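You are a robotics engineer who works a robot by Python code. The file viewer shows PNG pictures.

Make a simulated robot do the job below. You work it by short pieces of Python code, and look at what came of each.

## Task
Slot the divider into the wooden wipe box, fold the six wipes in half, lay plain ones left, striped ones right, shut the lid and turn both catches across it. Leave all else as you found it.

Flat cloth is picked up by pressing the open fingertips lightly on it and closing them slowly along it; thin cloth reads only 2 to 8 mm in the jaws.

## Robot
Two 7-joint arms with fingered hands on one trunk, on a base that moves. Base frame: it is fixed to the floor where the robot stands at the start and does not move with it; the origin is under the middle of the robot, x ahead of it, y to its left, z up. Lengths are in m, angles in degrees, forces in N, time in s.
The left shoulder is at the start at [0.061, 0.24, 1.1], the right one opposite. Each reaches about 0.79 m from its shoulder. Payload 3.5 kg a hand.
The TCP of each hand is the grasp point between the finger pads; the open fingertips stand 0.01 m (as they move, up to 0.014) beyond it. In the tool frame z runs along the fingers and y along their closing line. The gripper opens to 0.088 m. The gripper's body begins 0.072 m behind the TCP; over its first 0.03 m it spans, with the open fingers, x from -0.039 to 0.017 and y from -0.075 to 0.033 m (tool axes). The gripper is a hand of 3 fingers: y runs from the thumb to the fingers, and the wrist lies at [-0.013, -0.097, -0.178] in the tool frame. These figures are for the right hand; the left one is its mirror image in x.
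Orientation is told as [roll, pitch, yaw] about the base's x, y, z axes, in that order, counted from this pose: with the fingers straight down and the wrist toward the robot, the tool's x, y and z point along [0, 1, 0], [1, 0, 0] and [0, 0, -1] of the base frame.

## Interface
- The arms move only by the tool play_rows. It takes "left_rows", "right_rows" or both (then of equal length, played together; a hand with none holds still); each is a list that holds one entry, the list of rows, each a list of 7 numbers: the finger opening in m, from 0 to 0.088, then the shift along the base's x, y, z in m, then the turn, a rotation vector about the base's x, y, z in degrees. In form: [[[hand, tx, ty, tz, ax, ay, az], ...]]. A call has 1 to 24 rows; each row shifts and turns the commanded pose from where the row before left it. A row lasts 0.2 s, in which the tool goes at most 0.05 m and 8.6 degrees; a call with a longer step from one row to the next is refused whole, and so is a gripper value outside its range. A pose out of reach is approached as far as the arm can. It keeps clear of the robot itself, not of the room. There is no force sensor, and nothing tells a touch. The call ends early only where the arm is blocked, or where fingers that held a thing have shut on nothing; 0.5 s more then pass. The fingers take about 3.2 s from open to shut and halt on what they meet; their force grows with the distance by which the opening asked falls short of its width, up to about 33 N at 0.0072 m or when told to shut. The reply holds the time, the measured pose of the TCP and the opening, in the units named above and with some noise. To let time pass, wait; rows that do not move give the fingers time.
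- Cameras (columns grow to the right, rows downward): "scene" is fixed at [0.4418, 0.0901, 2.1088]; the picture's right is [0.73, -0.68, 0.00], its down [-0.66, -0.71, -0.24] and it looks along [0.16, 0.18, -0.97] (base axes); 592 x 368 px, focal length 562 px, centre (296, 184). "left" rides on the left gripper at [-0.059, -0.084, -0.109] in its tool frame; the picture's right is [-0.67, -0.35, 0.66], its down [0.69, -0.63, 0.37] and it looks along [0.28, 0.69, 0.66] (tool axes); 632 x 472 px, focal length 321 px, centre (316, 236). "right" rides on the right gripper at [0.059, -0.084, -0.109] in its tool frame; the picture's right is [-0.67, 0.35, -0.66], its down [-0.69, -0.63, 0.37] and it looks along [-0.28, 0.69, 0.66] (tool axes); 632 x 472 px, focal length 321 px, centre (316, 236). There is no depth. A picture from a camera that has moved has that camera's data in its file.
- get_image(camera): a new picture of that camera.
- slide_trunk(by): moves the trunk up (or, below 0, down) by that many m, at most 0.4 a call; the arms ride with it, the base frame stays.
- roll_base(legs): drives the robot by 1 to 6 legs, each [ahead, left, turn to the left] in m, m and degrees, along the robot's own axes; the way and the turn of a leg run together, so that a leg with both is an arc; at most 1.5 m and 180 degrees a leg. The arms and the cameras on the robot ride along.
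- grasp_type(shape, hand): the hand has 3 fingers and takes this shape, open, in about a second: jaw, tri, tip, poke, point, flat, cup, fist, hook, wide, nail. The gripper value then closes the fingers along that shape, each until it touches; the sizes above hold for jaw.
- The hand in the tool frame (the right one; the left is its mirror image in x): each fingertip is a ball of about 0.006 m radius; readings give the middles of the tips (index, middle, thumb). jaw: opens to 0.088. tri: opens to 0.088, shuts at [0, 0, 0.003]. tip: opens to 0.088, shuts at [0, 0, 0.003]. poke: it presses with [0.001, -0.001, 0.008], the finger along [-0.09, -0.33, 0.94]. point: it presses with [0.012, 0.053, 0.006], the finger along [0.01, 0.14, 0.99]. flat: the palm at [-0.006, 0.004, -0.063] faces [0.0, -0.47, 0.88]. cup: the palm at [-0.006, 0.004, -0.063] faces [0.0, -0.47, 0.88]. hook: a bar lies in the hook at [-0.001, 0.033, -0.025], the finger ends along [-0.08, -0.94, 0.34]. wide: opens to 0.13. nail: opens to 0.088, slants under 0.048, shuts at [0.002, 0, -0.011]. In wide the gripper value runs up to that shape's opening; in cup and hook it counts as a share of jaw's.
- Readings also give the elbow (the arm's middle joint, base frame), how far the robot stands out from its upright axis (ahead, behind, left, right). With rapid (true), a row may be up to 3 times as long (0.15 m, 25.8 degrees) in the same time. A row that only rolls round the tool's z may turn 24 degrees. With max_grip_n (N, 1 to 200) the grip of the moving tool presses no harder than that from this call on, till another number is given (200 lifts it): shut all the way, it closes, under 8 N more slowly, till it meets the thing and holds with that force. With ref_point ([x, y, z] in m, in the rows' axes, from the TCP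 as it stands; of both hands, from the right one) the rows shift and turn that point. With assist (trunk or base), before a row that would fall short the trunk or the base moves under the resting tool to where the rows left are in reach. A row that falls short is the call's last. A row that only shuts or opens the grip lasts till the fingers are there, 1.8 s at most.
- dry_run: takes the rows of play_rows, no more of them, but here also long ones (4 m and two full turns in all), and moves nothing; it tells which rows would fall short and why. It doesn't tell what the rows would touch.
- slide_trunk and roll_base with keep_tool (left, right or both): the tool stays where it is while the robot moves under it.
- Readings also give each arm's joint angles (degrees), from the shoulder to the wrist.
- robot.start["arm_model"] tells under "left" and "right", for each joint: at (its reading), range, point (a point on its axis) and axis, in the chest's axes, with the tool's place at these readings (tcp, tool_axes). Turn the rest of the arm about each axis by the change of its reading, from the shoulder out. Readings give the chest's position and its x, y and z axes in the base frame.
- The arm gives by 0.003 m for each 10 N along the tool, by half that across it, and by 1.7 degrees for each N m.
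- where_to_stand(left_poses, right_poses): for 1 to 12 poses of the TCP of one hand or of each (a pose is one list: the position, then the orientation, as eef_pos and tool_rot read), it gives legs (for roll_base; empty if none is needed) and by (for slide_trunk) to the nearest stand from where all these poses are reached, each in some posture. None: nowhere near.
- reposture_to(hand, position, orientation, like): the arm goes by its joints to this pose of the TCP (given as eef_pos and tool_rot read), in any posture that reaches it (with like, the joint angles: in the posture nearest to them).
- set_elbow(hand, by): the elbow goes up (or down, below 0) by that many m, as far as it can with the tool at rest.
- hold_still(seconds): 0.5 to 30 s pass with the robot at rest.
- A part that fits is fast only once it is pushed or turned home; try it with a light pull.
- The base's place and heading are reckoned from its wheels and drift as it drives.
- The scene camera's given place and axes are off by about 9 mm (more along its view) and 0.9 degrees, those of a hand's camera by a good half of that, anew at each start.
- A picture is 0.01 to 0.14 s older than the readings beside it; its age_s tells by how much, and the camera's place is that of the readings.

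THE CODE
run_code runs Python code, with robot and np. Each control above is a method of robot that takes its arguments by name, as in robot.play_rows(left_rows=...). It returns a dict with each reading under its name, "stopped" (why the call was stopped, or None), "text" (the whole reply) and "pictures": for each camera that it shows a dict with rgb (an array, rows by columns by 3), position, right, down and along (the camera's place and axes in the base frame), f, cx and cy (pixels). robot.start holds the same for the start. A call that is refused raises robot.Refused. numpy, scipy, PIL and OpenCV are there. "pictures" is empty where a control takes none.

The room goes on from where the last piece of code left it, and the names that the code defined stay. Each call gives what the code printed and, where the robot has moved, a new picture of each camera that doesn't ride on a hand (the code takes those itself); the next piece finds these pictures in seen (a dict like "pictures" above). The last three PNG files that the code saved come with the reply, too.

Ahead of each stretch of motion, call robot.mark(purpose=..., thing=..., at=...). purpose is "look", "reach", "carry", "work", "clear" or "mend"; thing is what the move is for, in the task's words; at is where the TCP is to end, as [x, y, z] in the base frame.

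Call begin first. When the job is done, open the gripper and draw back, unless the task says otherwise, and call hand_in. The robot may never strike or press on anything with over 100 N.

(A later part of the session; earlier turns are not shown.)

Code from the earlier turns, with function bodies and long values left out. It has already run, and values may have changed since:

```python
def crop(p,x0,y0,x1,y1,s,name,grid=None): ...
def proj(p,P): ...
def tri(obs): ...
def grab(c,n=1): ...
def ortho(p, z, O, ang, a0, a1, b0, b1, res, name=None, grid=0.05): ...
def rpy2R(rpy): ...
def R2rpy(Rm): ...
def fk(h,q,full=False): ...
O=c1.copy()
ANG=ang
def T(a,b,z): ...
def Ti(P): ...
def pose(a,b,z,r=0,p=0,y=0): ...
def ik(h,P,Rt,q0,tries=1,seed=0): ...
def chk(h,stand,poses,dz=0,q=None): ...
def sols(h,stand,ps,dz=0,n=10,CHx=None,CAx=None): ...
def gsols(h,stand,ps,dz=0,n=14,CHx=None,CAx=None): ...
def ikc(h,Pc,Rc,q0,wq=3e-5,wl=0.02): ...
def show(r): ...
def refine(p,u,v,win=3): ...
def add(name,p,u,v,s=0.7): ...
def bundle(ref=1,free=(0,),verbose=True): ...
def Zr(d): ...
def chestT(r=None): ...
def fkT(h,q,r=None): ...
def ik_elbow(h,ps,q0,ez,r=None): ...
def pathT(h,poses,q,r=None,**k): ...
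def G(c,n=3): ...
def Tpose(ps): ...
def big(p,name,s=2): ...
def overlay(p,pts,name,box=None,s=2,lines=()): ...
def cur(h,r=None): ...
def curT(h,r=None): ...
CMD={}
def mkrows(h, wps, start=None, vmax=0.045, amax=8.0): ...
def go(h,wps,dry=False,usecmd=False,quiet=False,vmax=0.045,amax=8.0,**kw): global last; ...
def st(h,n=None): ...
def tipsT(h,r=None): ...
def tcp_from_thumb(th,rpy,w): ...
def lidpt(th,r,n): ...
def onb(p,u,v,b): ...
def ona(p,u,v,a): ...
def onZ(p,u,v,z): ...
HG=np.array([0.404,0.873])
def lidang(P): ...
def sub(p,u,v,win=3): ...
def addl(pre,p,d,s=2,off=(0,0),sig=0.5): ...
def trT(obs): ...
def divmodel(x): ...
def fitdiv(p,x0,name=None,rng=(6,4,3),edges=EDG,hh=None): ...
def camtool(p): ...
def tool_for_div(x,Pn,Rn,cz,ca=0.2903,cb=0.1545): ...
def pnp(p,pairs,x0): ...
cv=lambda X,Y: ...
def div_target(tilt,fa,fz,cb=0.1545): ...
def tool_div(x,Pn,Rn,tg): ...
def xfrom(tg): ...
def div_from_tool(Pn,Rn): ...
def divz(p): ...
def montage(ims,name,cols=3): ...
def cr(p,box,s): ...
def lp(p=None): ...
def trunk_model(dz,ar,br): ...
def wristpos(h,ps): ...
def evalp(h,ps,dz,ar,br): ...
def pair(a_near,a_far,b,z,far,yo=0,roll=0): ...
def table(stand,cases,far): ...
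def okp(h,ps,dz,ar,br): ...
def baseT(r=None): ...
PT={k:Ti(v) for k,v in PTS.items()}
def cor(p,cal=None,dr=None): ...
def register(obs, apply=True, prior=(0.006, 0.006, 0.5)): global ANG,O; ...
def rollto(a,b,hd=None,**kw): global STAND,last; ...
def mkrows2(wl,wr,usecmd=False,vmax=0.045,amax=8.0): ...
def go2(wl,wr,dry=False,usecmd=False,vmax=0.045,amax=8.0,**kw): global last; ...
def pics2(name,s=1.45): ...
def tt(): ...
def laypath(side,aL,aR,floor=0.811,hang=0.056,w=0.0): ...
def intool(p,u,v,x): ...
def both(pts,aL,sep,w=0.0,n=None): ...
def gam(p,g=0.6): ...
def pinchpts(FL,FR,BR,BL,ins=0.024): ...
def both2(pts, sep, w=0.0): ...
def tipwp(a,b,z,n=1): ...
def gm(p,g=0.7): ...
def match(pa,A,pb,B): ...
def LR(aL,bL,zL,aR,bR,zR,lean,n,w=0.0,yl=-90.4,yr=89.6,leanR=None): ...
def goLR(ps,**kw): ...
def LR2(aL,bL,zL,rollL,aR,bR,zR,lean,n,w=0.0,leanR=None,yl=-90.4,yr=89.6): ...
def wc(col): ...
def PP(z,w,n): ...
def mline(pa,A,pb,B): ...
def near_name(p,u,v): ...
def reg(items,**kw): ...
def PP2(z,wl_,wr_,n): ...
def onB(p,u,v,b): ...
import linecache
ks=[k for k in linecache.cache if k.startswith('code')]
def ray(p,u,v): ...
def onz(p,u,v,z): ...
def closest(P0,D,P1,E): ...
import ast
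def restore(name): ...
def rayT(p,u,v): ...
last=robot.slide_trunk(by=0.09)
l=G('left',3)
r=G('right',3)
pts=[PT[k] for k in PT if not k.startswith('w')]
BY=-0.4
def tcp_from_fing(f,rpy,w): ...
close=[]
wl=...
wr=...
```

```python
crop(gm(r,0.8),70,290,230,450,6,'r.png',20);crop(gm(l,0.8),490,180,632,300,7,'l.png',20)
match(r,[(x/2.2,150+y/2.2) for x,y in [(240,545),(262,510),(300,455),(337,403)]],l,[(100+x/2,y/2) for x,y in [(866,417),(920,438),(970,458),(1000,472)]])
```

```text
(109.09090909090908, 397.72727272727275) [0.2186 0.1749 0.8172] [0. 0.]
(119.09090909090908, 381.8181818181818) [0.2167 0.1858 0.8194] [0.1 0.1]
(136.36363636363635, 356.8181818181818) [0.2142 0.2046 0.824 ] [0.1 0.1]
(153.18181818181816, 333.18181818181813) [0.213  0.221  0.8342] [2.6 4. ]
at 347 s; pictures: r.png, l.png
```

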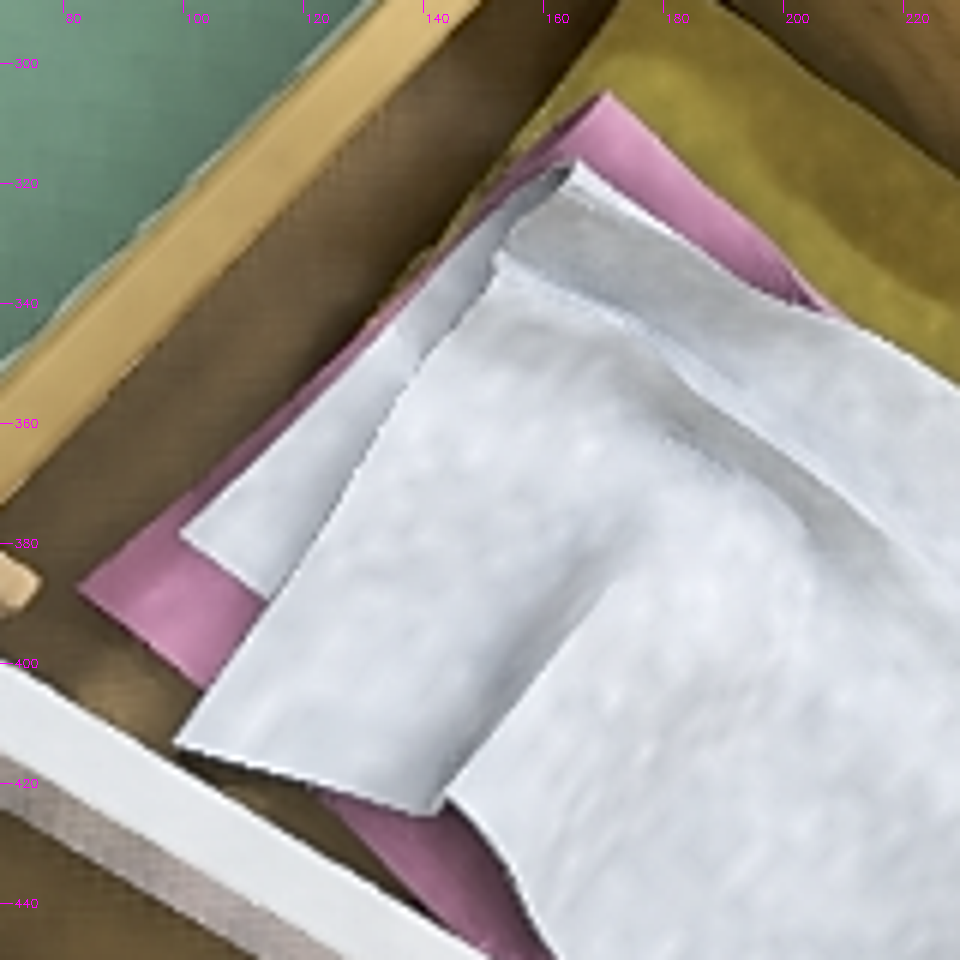

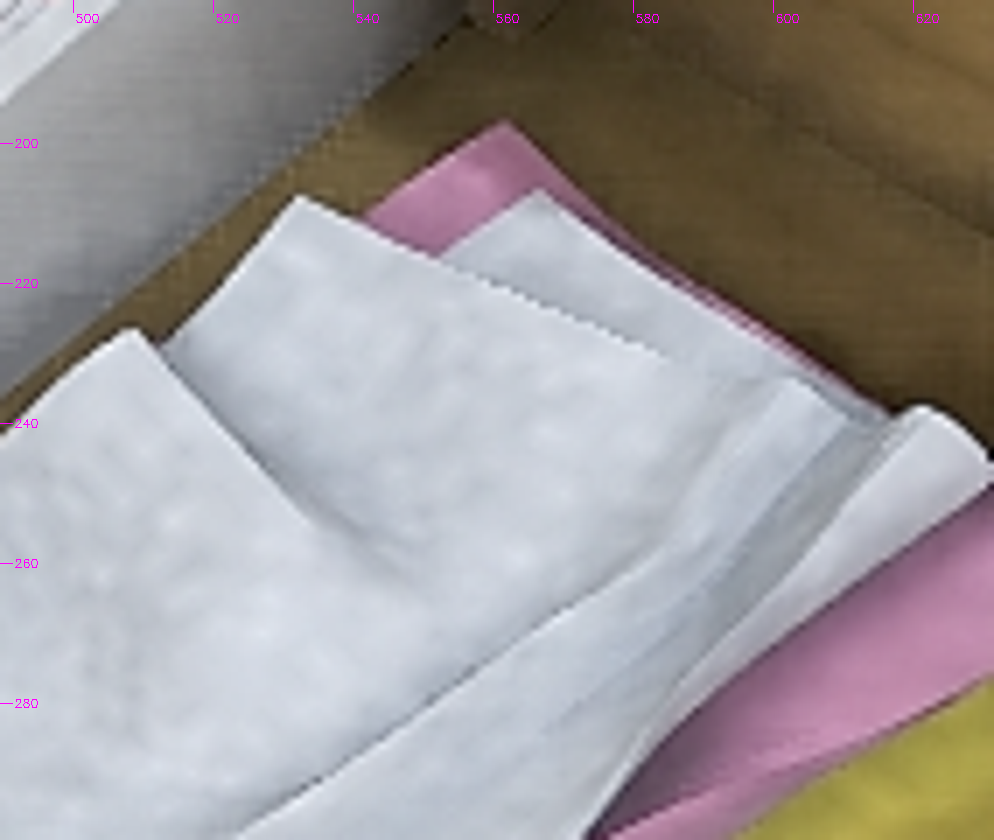

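```python
wps=[(0.226,0.197,0.885,0,9,89.6,0,4),(0.224,0.190,0.84,0,14,89.6,0,2),(0.224,0.190,0.8275,0,14,89.6,0,2),(0.2145,0.202,0.8285,0,12,89.6,0,3),(0.218,0.203,0.86,0,10,89.6,0,2),(0.228,0.20,0.92,0,2,89.6,0,2)]
d=go('right',wps,dry=True)
if 'every row' in d['text']:
    robot.mark(purpose='mend',thing='white plain wipe: line up its corners',at=list(T(0.2145,0.202,0.8285)))
    go('right',wps)
    l=G('left',3);r=G('right',3)
    crop(gm(r,0.8),100,250,330,472,4,'r.png',20);crop(gm(l,0.8),380,150,632,420,3.6,'l.png',20)
```

```text
15 every row is in reach
right fingertips at the last pose, as now bent (base frame): [[0.774, 0.288, 0.919], [0.789, 0.298, 0.917], [0.782, 0.292, 0.921]]
right rows 15 t 350.7 stop None pose [ 0.2263  0.2     0.9218  0.2     1.9    89.5143] w 0.0 q [65.5, 40.2, -61.5, 89.6, 110.6, -70.6, -16.3] elbow [ 0.064 -0.121  1.116] chest z 1.2043
at 351 s; pictures: scene, r.png, l.png
```

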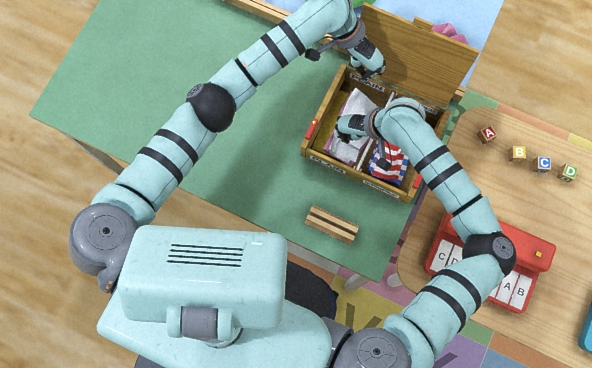

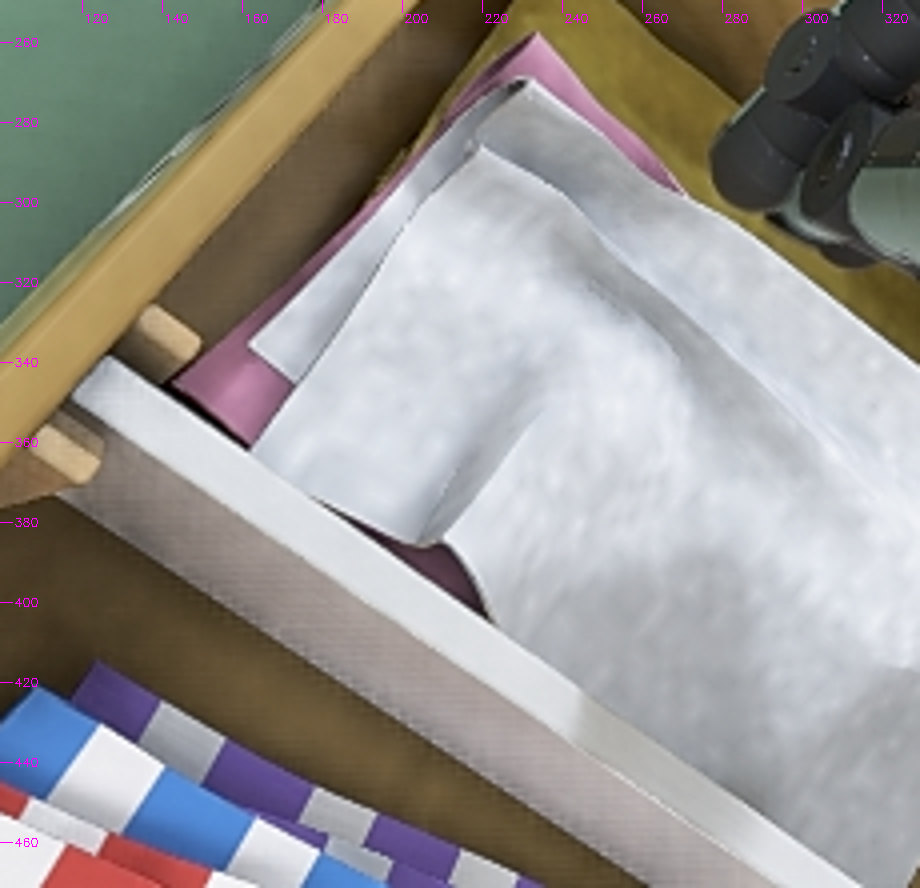

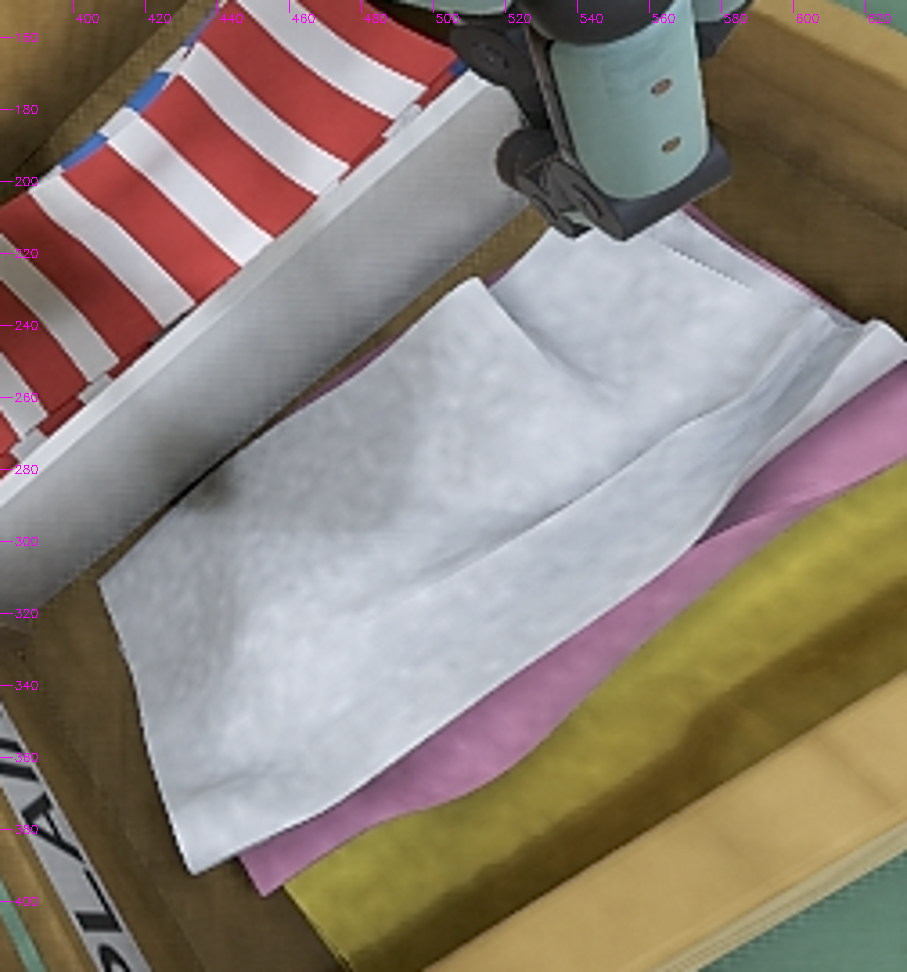

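```python
s=G('scene',6)
montage([ortho(cor(gm(p,0.8)),0.817,O,ANG,0.18,0.30,0.15,0.27,0.0002,grid=0.01) for p in (s,l,r)],'s.png',3)
```

```text
at 352 s; pictures: s.png
```

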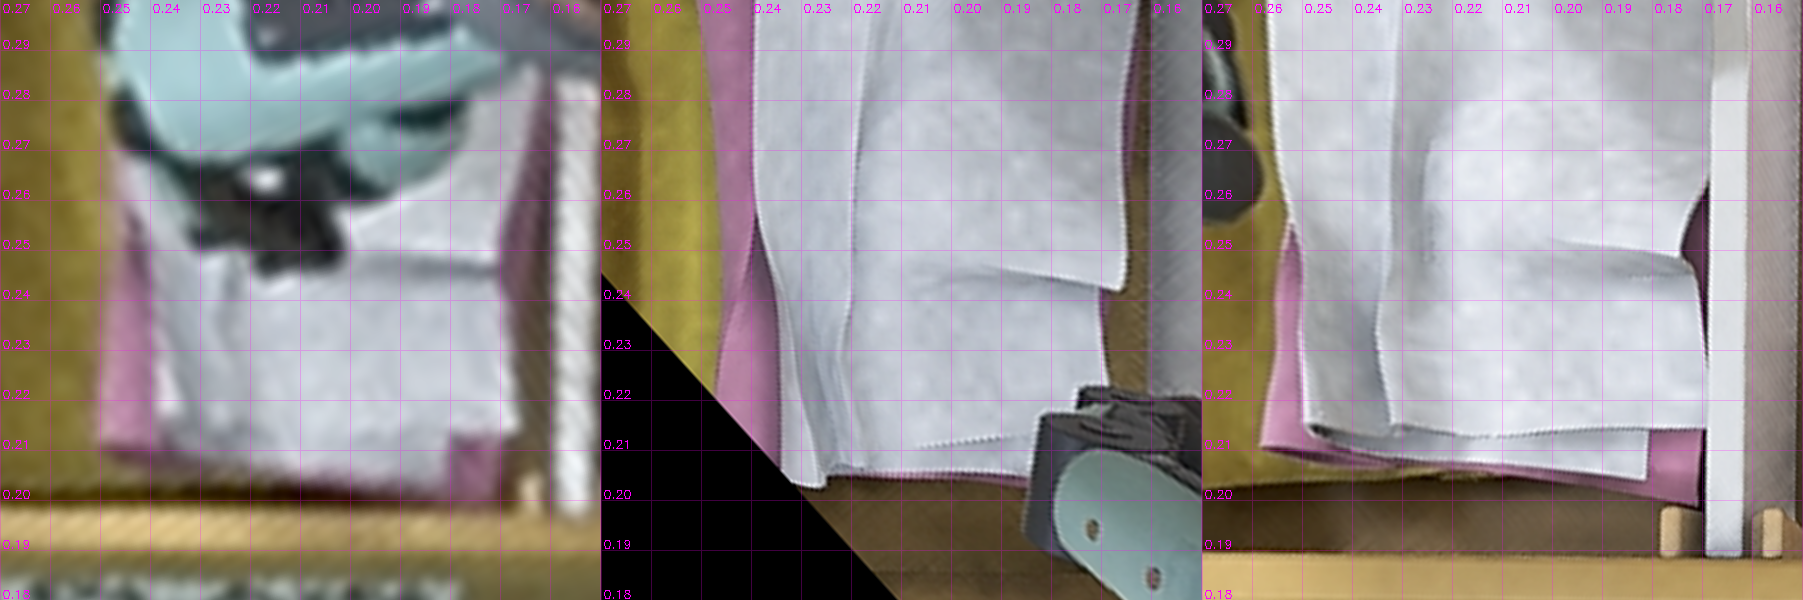

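```python
wl=[(0.325,0.30,1.0,0,0,-90.4,0.01,3),(0.27,0.365,0.99,0,0,-90.4,0.025,4),(0.215,0.385,0.975,0,0,-90.4,0.03,4),(0.215,0.385,0.975,0,0,-90.4,0.03,2)]
wr=[(0.24,0.18,1.0,0,-4,68,0.02,3),(0.30,0.162,1.09,0,-16,33,0.04,4),(0.392,0.1545,1.137,0,-28,BY,0.05,4),(0.434,0.1545,1.132,0,-33,BY,0.05,2)]
ok=go2(wl,wr,dry=True)
go('right',[w[:7] for w in wr]+[(0.443,0.1545,1.103,0,-33,BY,0.04)]+close,dry=True,vmax=0.2,amax=60)
if ok:
    robot.mark(purpose='reach',thing='lid of the wipe box',at=list(T(0.44,0.1545,1.10)))
    go2(wl,wr,max_grip_n=200);tt()
    l=G('left',2);r=G('right',2)
    tabs=[(lidpt(98,rr,n)[0],b,lidpt(98,rr,n)[2]) for rr in (0.228,0.2475) for n in (-0.001,0.005) for b in (0.135,0.174)]
    overlay(gm(r),pts+tabs,'r.png',(0,100,632,472),2.2)
```

```text
15 ['every row is in reach']
18 every row is in reach
right fingertips at the last pose, as now bent (base frame): [[0.75, 0.238, 0.876], [0.76, 0.223, 0.877], [0.753, 0.229, 0.877]]
left rows 15 t 356.1 stop None pose [  0.2148   0.3858   0.9754  -0.2     -0.1    -90.5857] w 0.0281 q [45.8, 41.2, -24.1, 97.5, 119.7, -107.7, -10.7] elbow [0.003 0.634 1.054] chest z 1.2041
right rows 15 t 356.1 stop None pose [  0.4349   0.1543   1.1315  -0.3    -32.7     -0.3857] w 0.0494 q [80.7, 38.7, -58.7, 85.7, 42.0, -80.3, 92.8] elbow [ 0.092 -0.091  1.188] chest z 1.2041
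  tips left [[0.2098, 0.3646, 0.9725], [0.2247, 0.3642, 0.9721], [0.2147, 0.4075, 0.9717]]
  tips right [[0.4621, 0.1589, 1.1454], [0.4636, 0.1449, 1.1449], [0.4092, 0.1534, 1.1113]]
at 356 s; pictures: scene, r.png
```

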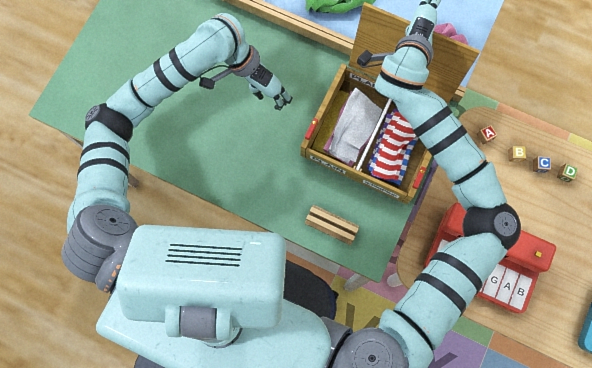

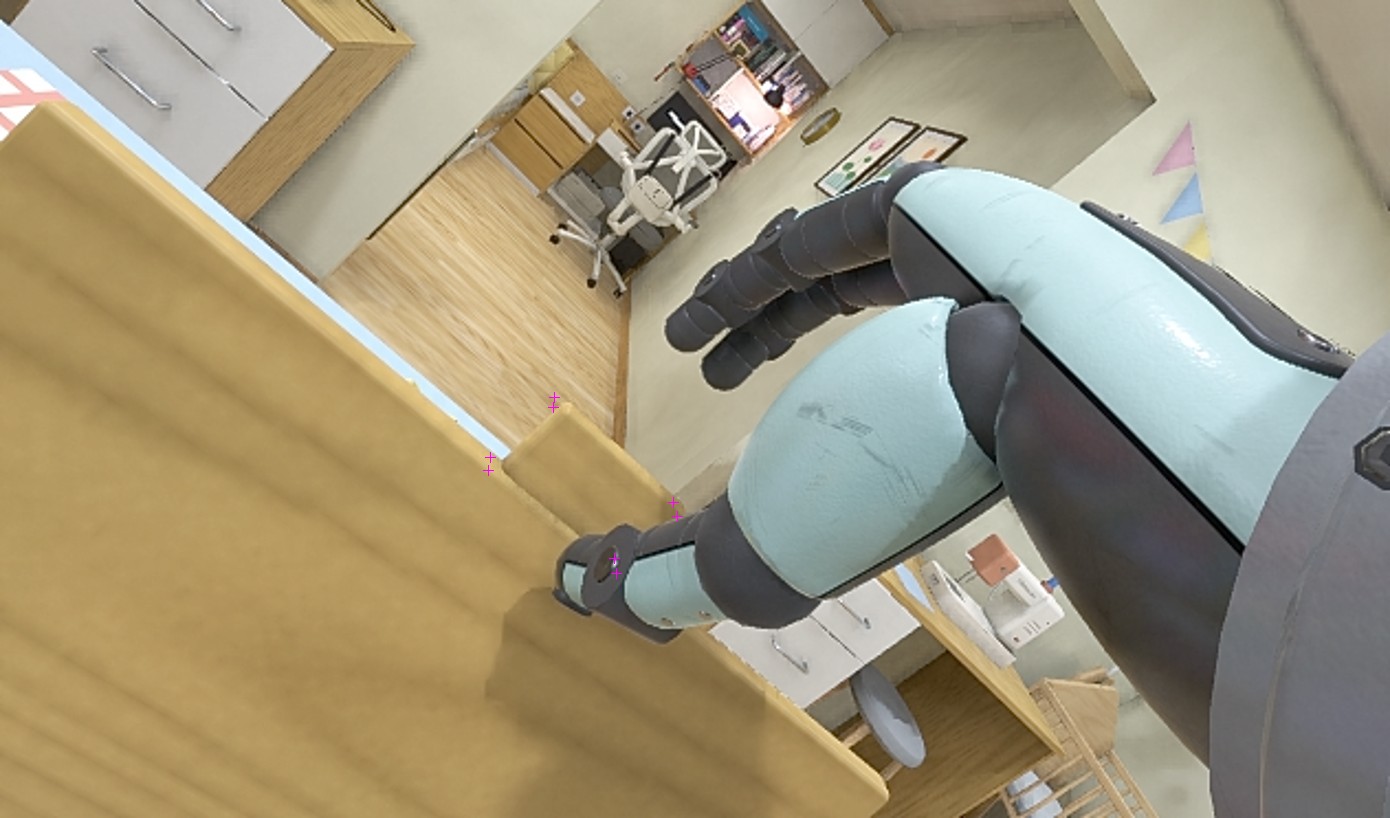

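```python
s=G('scene',8);crop(gm(s,0.85),300,55,460,205,6,'s.png')
robot.mark(purpose='work',thing='shut the lid of the wipe box',at=list(T(*close[-1][:3])))
wps=[(0.440,0.1545,1.104,0,-33,BY,0.04,2),(0.428,0.1545,1.094,0,-33.5,BY,0.036,1)]+close[:10]
go('right',wps,usecmd=True);tt()
l=G('left',2);r=G('right',2)
montage([cr(gm(l),(0,0,632,472),1.45),cr(gm(r),(0,0,632,472),1.45)],'now.png',2)
```

```text
right rows 13 t 359.2 stop None pose [  0.1873   0.1547   0.9346   0.2    -41.9     -0.8857] w 0.0278 q [43.4, 38.6, -77.1, 126.3, 3.8, -115.3, 127.7] elbow [-0.011 -0.143  1.017] chest z 1.2042
  tips left [[0.2098, 0.3644, 0.9726], [0.2247, 0.3639, 0.9722], [0.2147, 0.4072, 0.9718]]
  tips right [[0.203, 0.1595, 0.9447], [0.2039, 0.1454, 0.9448], [0.1736, 0.1544, 0.92]]
at 359 s; pictures: scene, s.png, now.png
```

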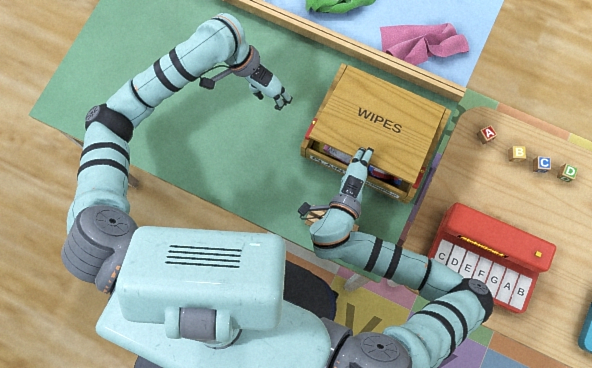

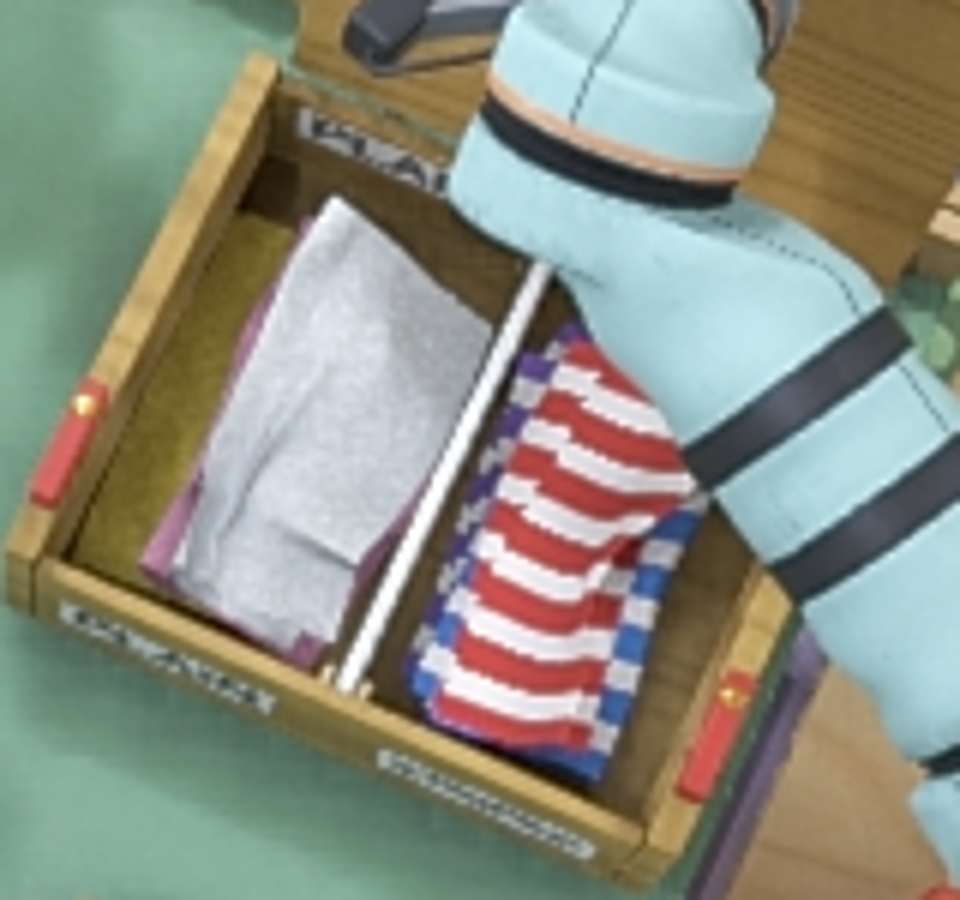

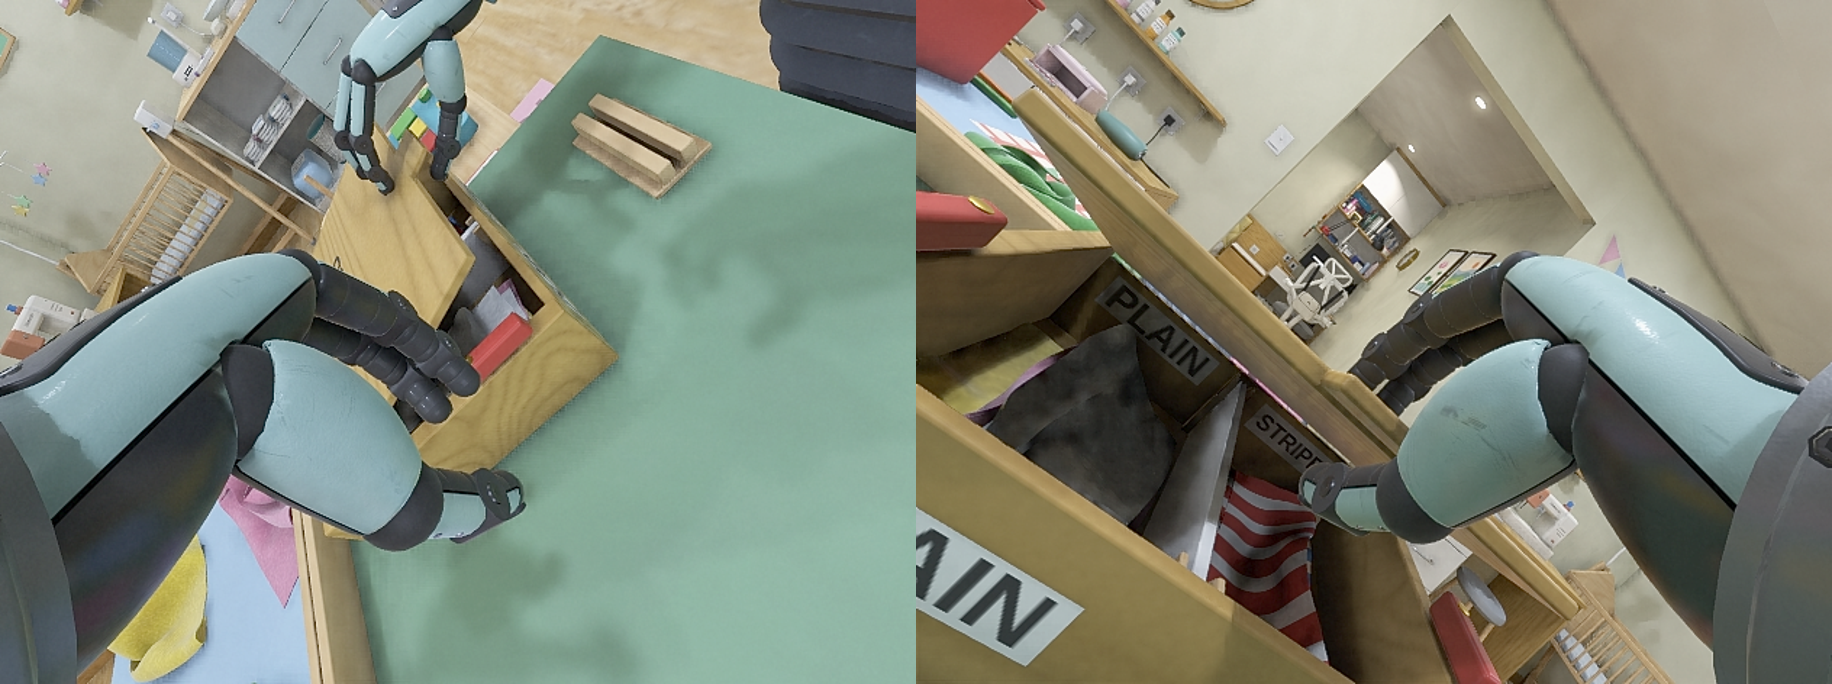

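```python
wps=[]
for th,rf,w,p,n,nn in [(10,0.212,0.028,-41,0.0115,1),(5,0.211,0.032,-40,0.0115,1),(1.5,0.210,0.036,-39,0.0115,2),(0,0.210,0.036,-39,0.009,2)]:
    o=(0,p,BY);wps.append((*tcp_from_fing(lidpt(th,rf,n),o,w),*o,w,nn))
d=go('right',wps,dry=True,usecmd=True)
if 'every row' in d['text']:
    go('right',wps,usecmd=True);tt();print(last['right_fingertips'])
    l=G('left',3);r=G('right',3)
    montage([cr(gm(l),(200,40,480,330),3),cr(gm(r),(100,150,380,440),3)],'now.png',2)
```

```text
6 every row is in reach
right fingertips at the last pose, as now bent (base frame): [[0.763, 0.24, 0.878], [0.768, 0.228, 0.879], [0.735, 0.224, 0.854]]
right rows 6 t 360.7 stop None pose [  0.1735   0.1547   0.8711  -0.2    -39.3     -0.5857] w 0.037 q [40.4, 36.8, -82.7, 118.6, -1.7, -111.1, 132.4] elbow [-0.025 -0.138  1.001] chest z 1.204
  tips left [[0.2091, 0.3646, 0.9727], [0.224, 0.3641, 0.9724], [0.214, 0.4074, 0.972]]
  tips right [[0.1932, 0.1592, 0.884], [0.1947, 0.1458, 0.885], [0.1558, 0.1546, 0.8531]]
[[0.0047, 0.0234, 0.0025], [-0.0087, 0.0253, 0.0028], [-0.0003, -0.0251, 0.0027]]
at 361 s; pictures: scene, now.png
```

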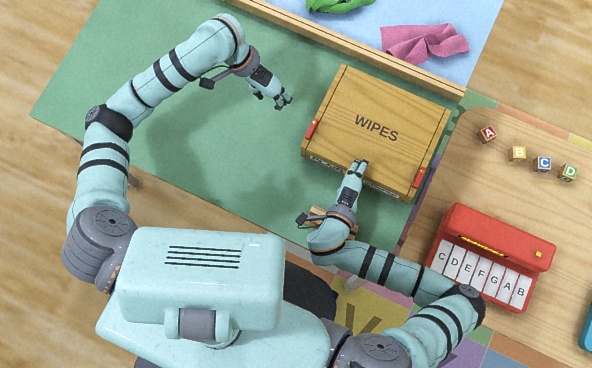

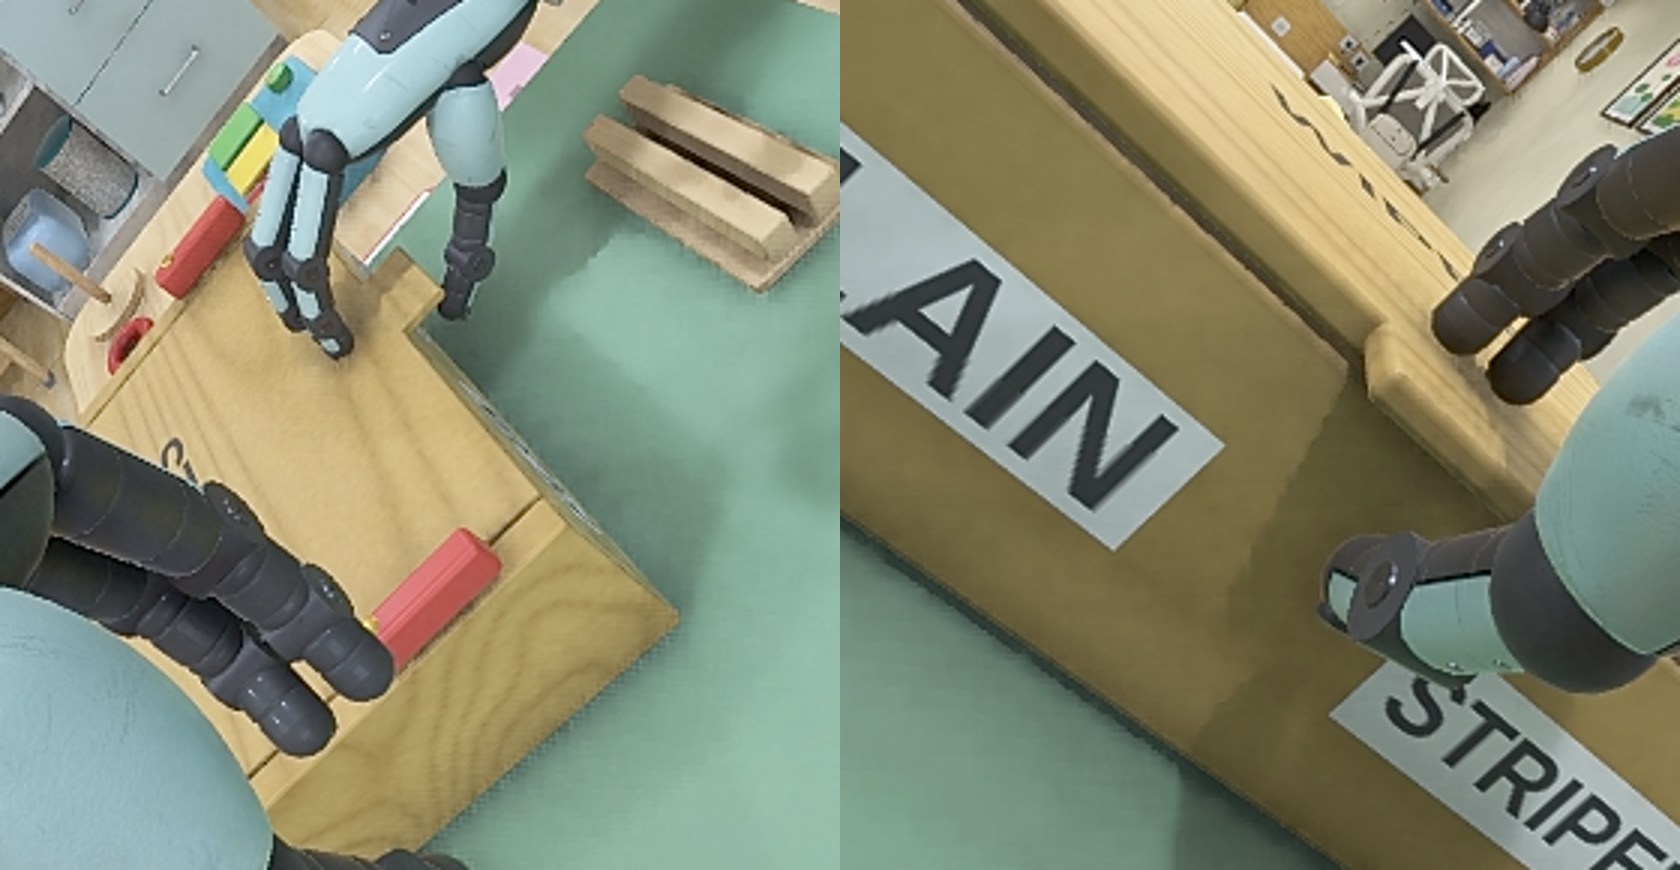

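```python
def catchwp(side,phi,z=0.891,w=0.0,rg=0.031,n=1):
    pa,pb=PIN[side];sg=1 if side=='left' else -1
    ang_=np.radians(180+BY+sg*phi)
    return (pa+rg*np.cos(ang_),pb+rg*np.sin(ang_),z,0,0,BY-sg*(90-phi),w,n)
PIN={'left':PT['pinL'][:2].copy(),'right':PT['pinR'][:2].copy()};print(PIN,PT['pinL'],PT['pinR'])
wl=[(0.214,0.375,0.973,0,0,-90.4,0.03,2),(0.211,0.35,0.965,0,0,-90.4,0.032,4),(0.208,0.31,0.948,0,0,-90.4,0.034,5),catchwp('left',0,0.925,0.034,n=4)]
wr=[(0.153,0.1545,0.880,0,-38,BY,0.036,2),(0.152,0.135,0.925,0,-24,20,0.036,4),(0.183,0.07,0.945,0,-8,58,0.034,5),catchwp('right',0,0.925,0.034,n=4)]
ok=go2(wl,wr,dry=True)
go2([w[:7] for w in wl]+[catchwp('left',p)[:7] for p in range(0,91,15)],[w[:7] for w in wr]+[catchwp('right',p)[:7] for p in range(0,91,15)],dry=True,vmax=0.2,amax=45)
```

```text
{'left': array([0.2373, 0.288 ]), 'right': array([0.2362, 0.0221])} [0.2373 0.288  0.8968] [0.2362 0.0221 0.8952]
17 ['every row is in reach']
11 ['every row is in reach']
at 361 s; pictures: scene
```

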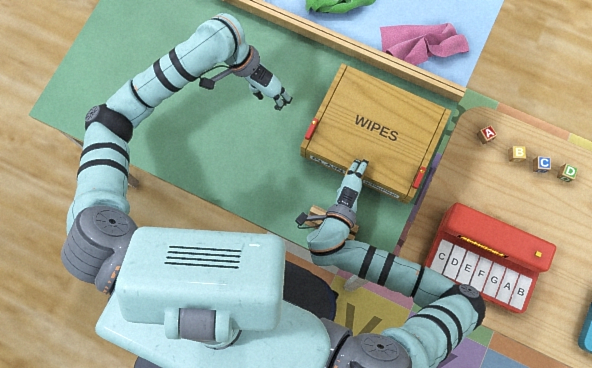

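```python
robot.mark(purpose='reach',thing='both catches',at=list(T(*catchwp('right',0)[:3])))
go2(wl,wr,usecmd=True);tt()
l=G('left',4);r=G('right',4);s=G('scene',4)
pts=[PT[k] for k in PT if not k.startswith('w')]
overlay(gm(l),[PT['pinL'],PT['pinR'],PT['boxFLt'],PT['boxBLt']],'l.png',(220,60,560,400),3);overlay(gm(r),[PT['pinL'],PT['pinR'],PT['boxFLt'],PT['boxBLt']],'r.png',(80,60,420,400),3)
montage([ortho(cor(gm(l)),0.895,O,ANG,0.17,0.27,0.24,0.34,0.0002,grid=0.01),ortho(cor(gm(r)),0.895,O,ANG,0.17,0.27,-0.03,0.07,0.0002,grid=0.01)],'s.png',2)
```

```text
left rows 17 t 365.2 stop None pose [  0.2061   0.288    0.9258  -0.2     -0.1    -90.5857] w 0.0327 q [45.7, 27.2, -31.0, 94.5, 103.3, -101.2, -9.2] elbow [0.013 0.568 1.018] chest z 1.2051
right rows 17 t 365.2 stop None pose [ 0.206   0.0229  0.9247  0.2     0.2    89.3143] w 0.034 q [112.3, 56.7, -144.8, 96.4, 0.6, 38.9, 54.2] elbow [ 0.048 -0.145  1.328] chest z 1.2051
  tips left [[0.2004, 0.266, 0.9232], [0.2155, 0.2644, 0.9226], [0.2062, 0.3132, 0.9222]]
  tips right [[0.2009, 0.0457, 0.9208], [0.2148, 0.0455, 0.9212], [0.2056, -0.0011, 0.9222]]
Traceback (most recent call last):
  File "code209", line 6, in <module>
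    montage([ortho(cor(gm(l)),0.895,O,ANG,0.17,0.27,0.24,0.34,0.0002,grid=0.01),ortho(cor(gm(r)),0.895,O,ANG,0.17,0.27,-0.03,0.07,0.0002,grid=0.01)],'s.png',2)
    ~~~~~~~^^^^^^^^^^^^^^^^^^^^^^^^^^^^^^^^^^^^^^^^^^^^^^^^^^^^^^^^^^^^^^^^^^^^^^^^^^^^^^^^^^^^^^^^^^^^^^^^^^^^^^^^^^^^^^^^^^^^^^^^^^^^^^^^^^^^^^^^^^^^^^^^^^^^
  File "code48", line 9, in montage
    for i,im in enumerate(ims): M[i//cols*h:i//cols*h+h,i%cols*w:i%cols*w+w]=im
                                ~^^^^^^^^^^^^^^^^^^^^^^^^^^^^^^^^^^^^^^^^^^^
ValueError: could not broadcast input array from shape (500,500,3) into shape (500,501,3)
at 365 s; pictures: scene, l.png, r.png
```

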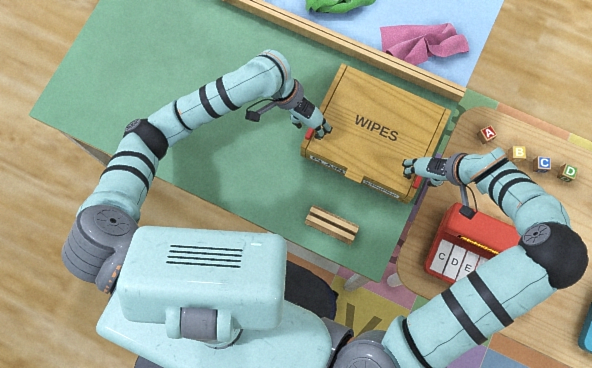

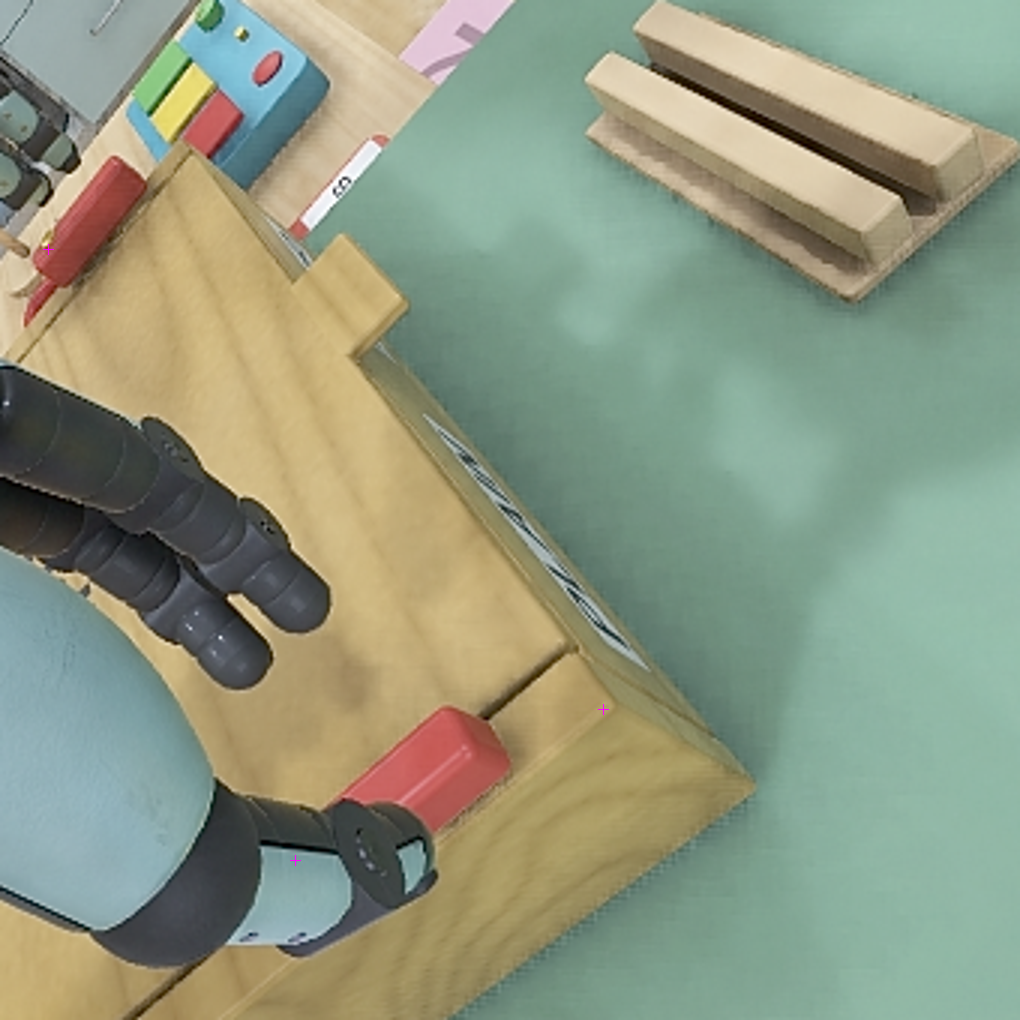

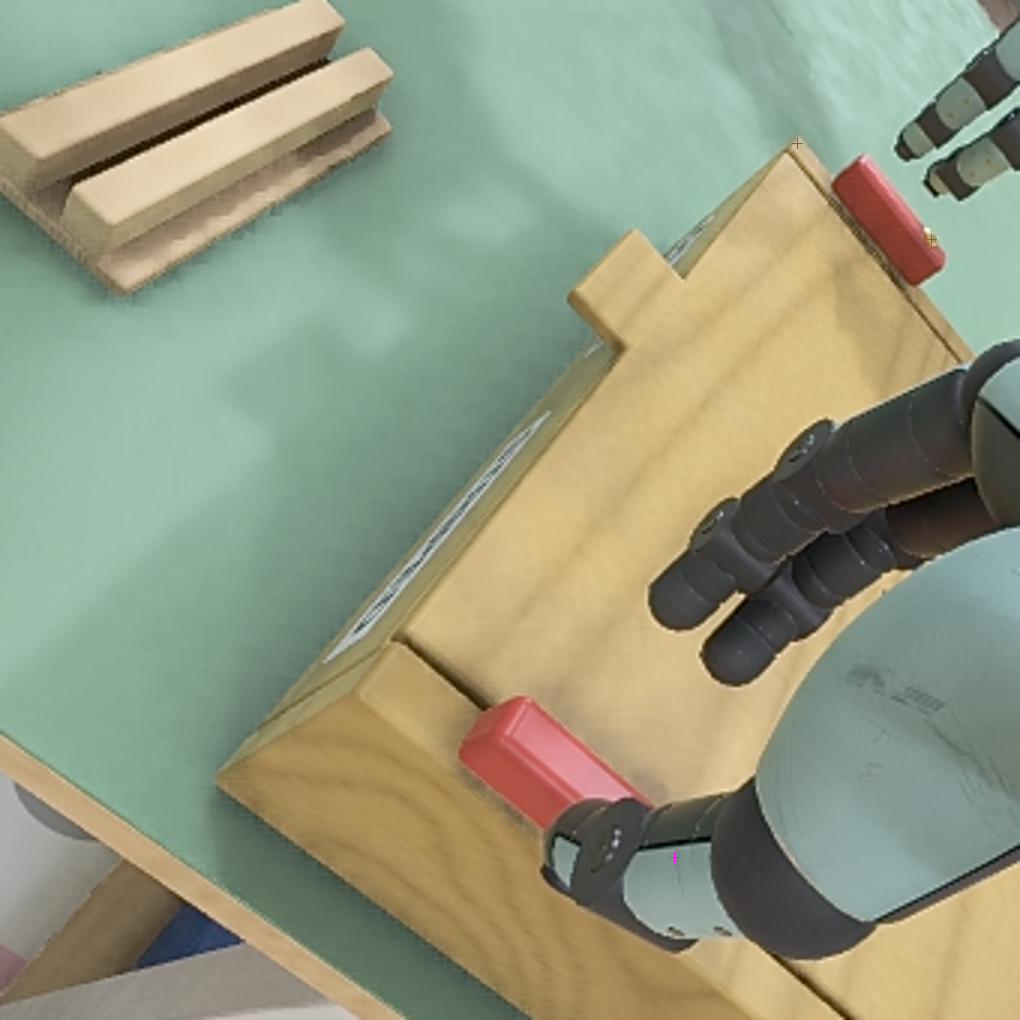

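```python
A=ortho(cor(gm(l)),0.894,O,ANG,0.17,0.27,0.24,0.34,0.0002,grid=0.01)[:500,:500];B=ortho(cor(gm(r)),0.894,O,ANG,0.17,0.27,-0.03,0.07,0.0002,grid=0.01)[:500,:500]
montage([A,B],'s.png',2)
print('L front inner top',trT([(l,220+447/3,60+708/3),(r,80+853/3,60+160/3)]))
print('R front inner top',trT([(r,80+527/3,60+699/3),(l,220+122/3,60+159/3)]))
print('FL',trT([(l,220+612/3,60+705/3),(r,80+797/3,60+137/3)]),PT['boxFLt'])
print('FR',trT([(l,220+183/3,60+140/3),(r,80+358/3,60+692/3)]))
print('lid FL',trT([(l,220+567/3,60+645/3),(r,80+786/3,60+153/3)]),'tab',trT([(l,220+405/3,60+300/3),(r,80+637/3,60+230/3)]))
go2([catchwp('left',p) for p in np.arange(0,91,7.5)],[catchwp('right',p) for p in np.arange(0,91,7.5)],dry=True)
print(last['text'])
```

```text
L front inner top (array([0.1965, 0.2841, 0.8943]), array([1.9, 0.9]))
R front inner top (array([0.1935, 0.0263, 0.8965]), array([3. , 1.4]))
FL (array([0.1773, 0.295 , 0.8781]), array([0.1, 0. ])) [0.1791 0.2941 0.8771]
FR (array([0.1738, 0.017 , 0.8785]), array([0.3, 0.7]))
lid FL (array([0.1774, 0.2802, 0.8776]), array([0.6, 0.3])) tab (array([0.1561, 0.1765, 0.8775]), array([1.1, 1. ]))
13 ['every row is in reach']
time_s: 365.2
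left_eef_pos: [0.7285, 0.3648, 0.9258]
left_tool_rot: [-0.2, -0.1, -68.6]
left_gripper_width: 0.0327
left_shape: jaw
left_fingertips: [[-0.0054, 0.0221, 0.0027], [0.0097, 0.0235, 0.0032], [-0.0001, -0.0252, 0.0036]]
left_joint angles: [45.7, 27.2, -31.0, 94.5, 103.3, -101.2, -9.2]
left_elbow: [0.445, 0.552, 1.0179]
right_eef_pos: [0.8277, 0.1189, 0.9247]
right_tool_rot: [0.2, 0.2, 111.3]
right_gripper_width: 0.034
right_shape: jaw
right_fingertips: [[0.0054, 0.0228, 0.0038], [-0.0085, 0.0227, 0.0034], [0.0001, -0.024, 0.0026]]
right_joint angles: [112.3, 56.7, -144.8, 96.4, 0.6, 38.9, 54.2]
right_elbow: [0.744, -0.096, 1.328]
left joints allow a turn about the tool's z of: [220.0, -130.0]
right joints allow a turn about the tool's z of: [140.0, -360.0]
trunk travel left (down, up): [-0.28, 0.175]
robot x, y, heading: [0.3237, 0.1493, 22.1]
stands out: [0.52, 0.25, 0.4, 0.46]
chest position: [0.3229, 0.1441, 1.2051]
chest axes: [[0.9223, 0.3772, -0.0845], [-0.3785, 0.9256, 0.0004], [0.0784, 0.0316, 0.9964]]
at 365 s; pictures: scene, s.png
```

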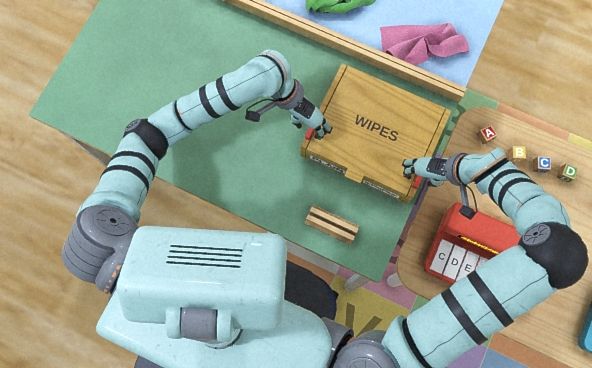

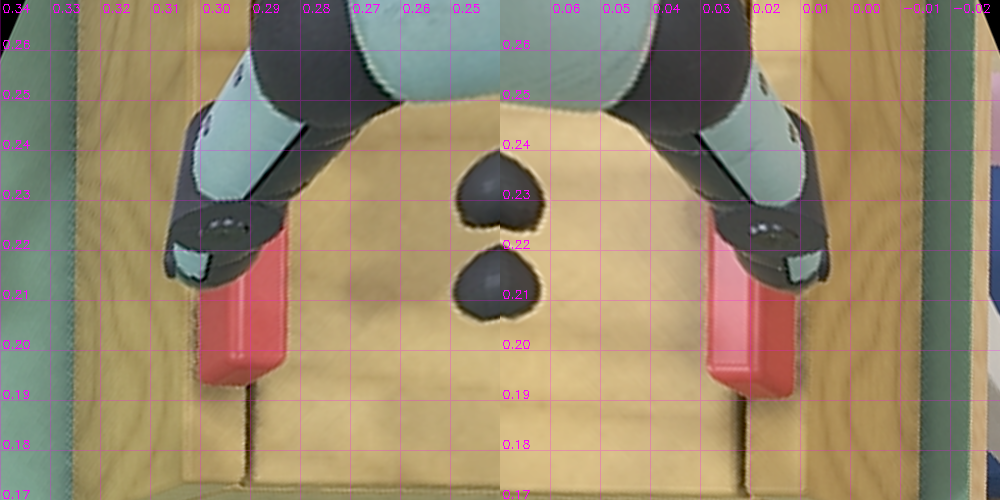

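```python
PIN={'left':np.array([0.2372,0.2882]),'right':np.array([0.2355,0.023])}
RG=0.029;ZC=0.8915
go2([catchwp('left',0,0.903,0.026,RG,2),catchwp('left',0,ZC,0.024,RG,2)],[catchwp('right',0,0.903,0.026,RG,2),catchwp('right',0,ZC,0.024,RG,2)],usecmd=True)
go2([catchwp('left',0,ZC,0.0,RG,3)],[catchwp('right',0,ZC,0.0,RG,3)],usecmd=True,max_grip_n=22);tt()
l=G('left',2);r=G('right',2)
montage([cr(gm(l),(220,130,520,430),2.8),cr(gm(r),(110,130,410,430),2.8)],'now.png',2)
```

```text
left rows 4 t 366.5 stop None pose [  0.2071   0.2879   0.8917  -0.2     -0.1    -90.5857] w 0.0224 q [42.4, 24.6, -30.3, 91.5, 99.2, -99.6, -14.4] elbow [0.001 0.56  1.   ] chest z 1.2043
right rows 4 t 366.5 stop None pose [ 0.2073  0.0231  0.8909  0.2     0.2    89.3143] w 0.0219 q [104.0, 57.4, -137.7, 93.6, -6.2, 36.5, 58.5] elbow [ 0.053 -0.156  1.294] chest z 1.2043
left rows 3 t 368.2 stop None pose [  0.207    0.2879   0.8916  -0.2     -0.1    -90.5857] w 0.0062 q [42.4, 24.6, -30.3, 91.4, 99.2, -99.6, -14.4] elbow [0.   0.56 1.  ] chest z 1.2042
right rows 3 t 368.2 stop None pose [ 0.2074  0.0228  0.8906  0.2     0.2    89.3143] w 0.0051 q [104.0, 57.4, -137.7, 93.5, -6.1, 36.5, 58.5] elbow [ 0.053 -0.156  1.293] chest z 1.2042
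  tips left [[0.2031, 0.2792, 0.8891], [0.2163, 0.2788, 0.8883], [0.2072, 0.2977, 0.8894]]
  tips right [[0.2022, 0.0316, 0.8882], [0.2161, 0.0312, 0.8868], [0.2077, 0.0132, 0.888]]
at 368 s; pictures: scene, now.png
```

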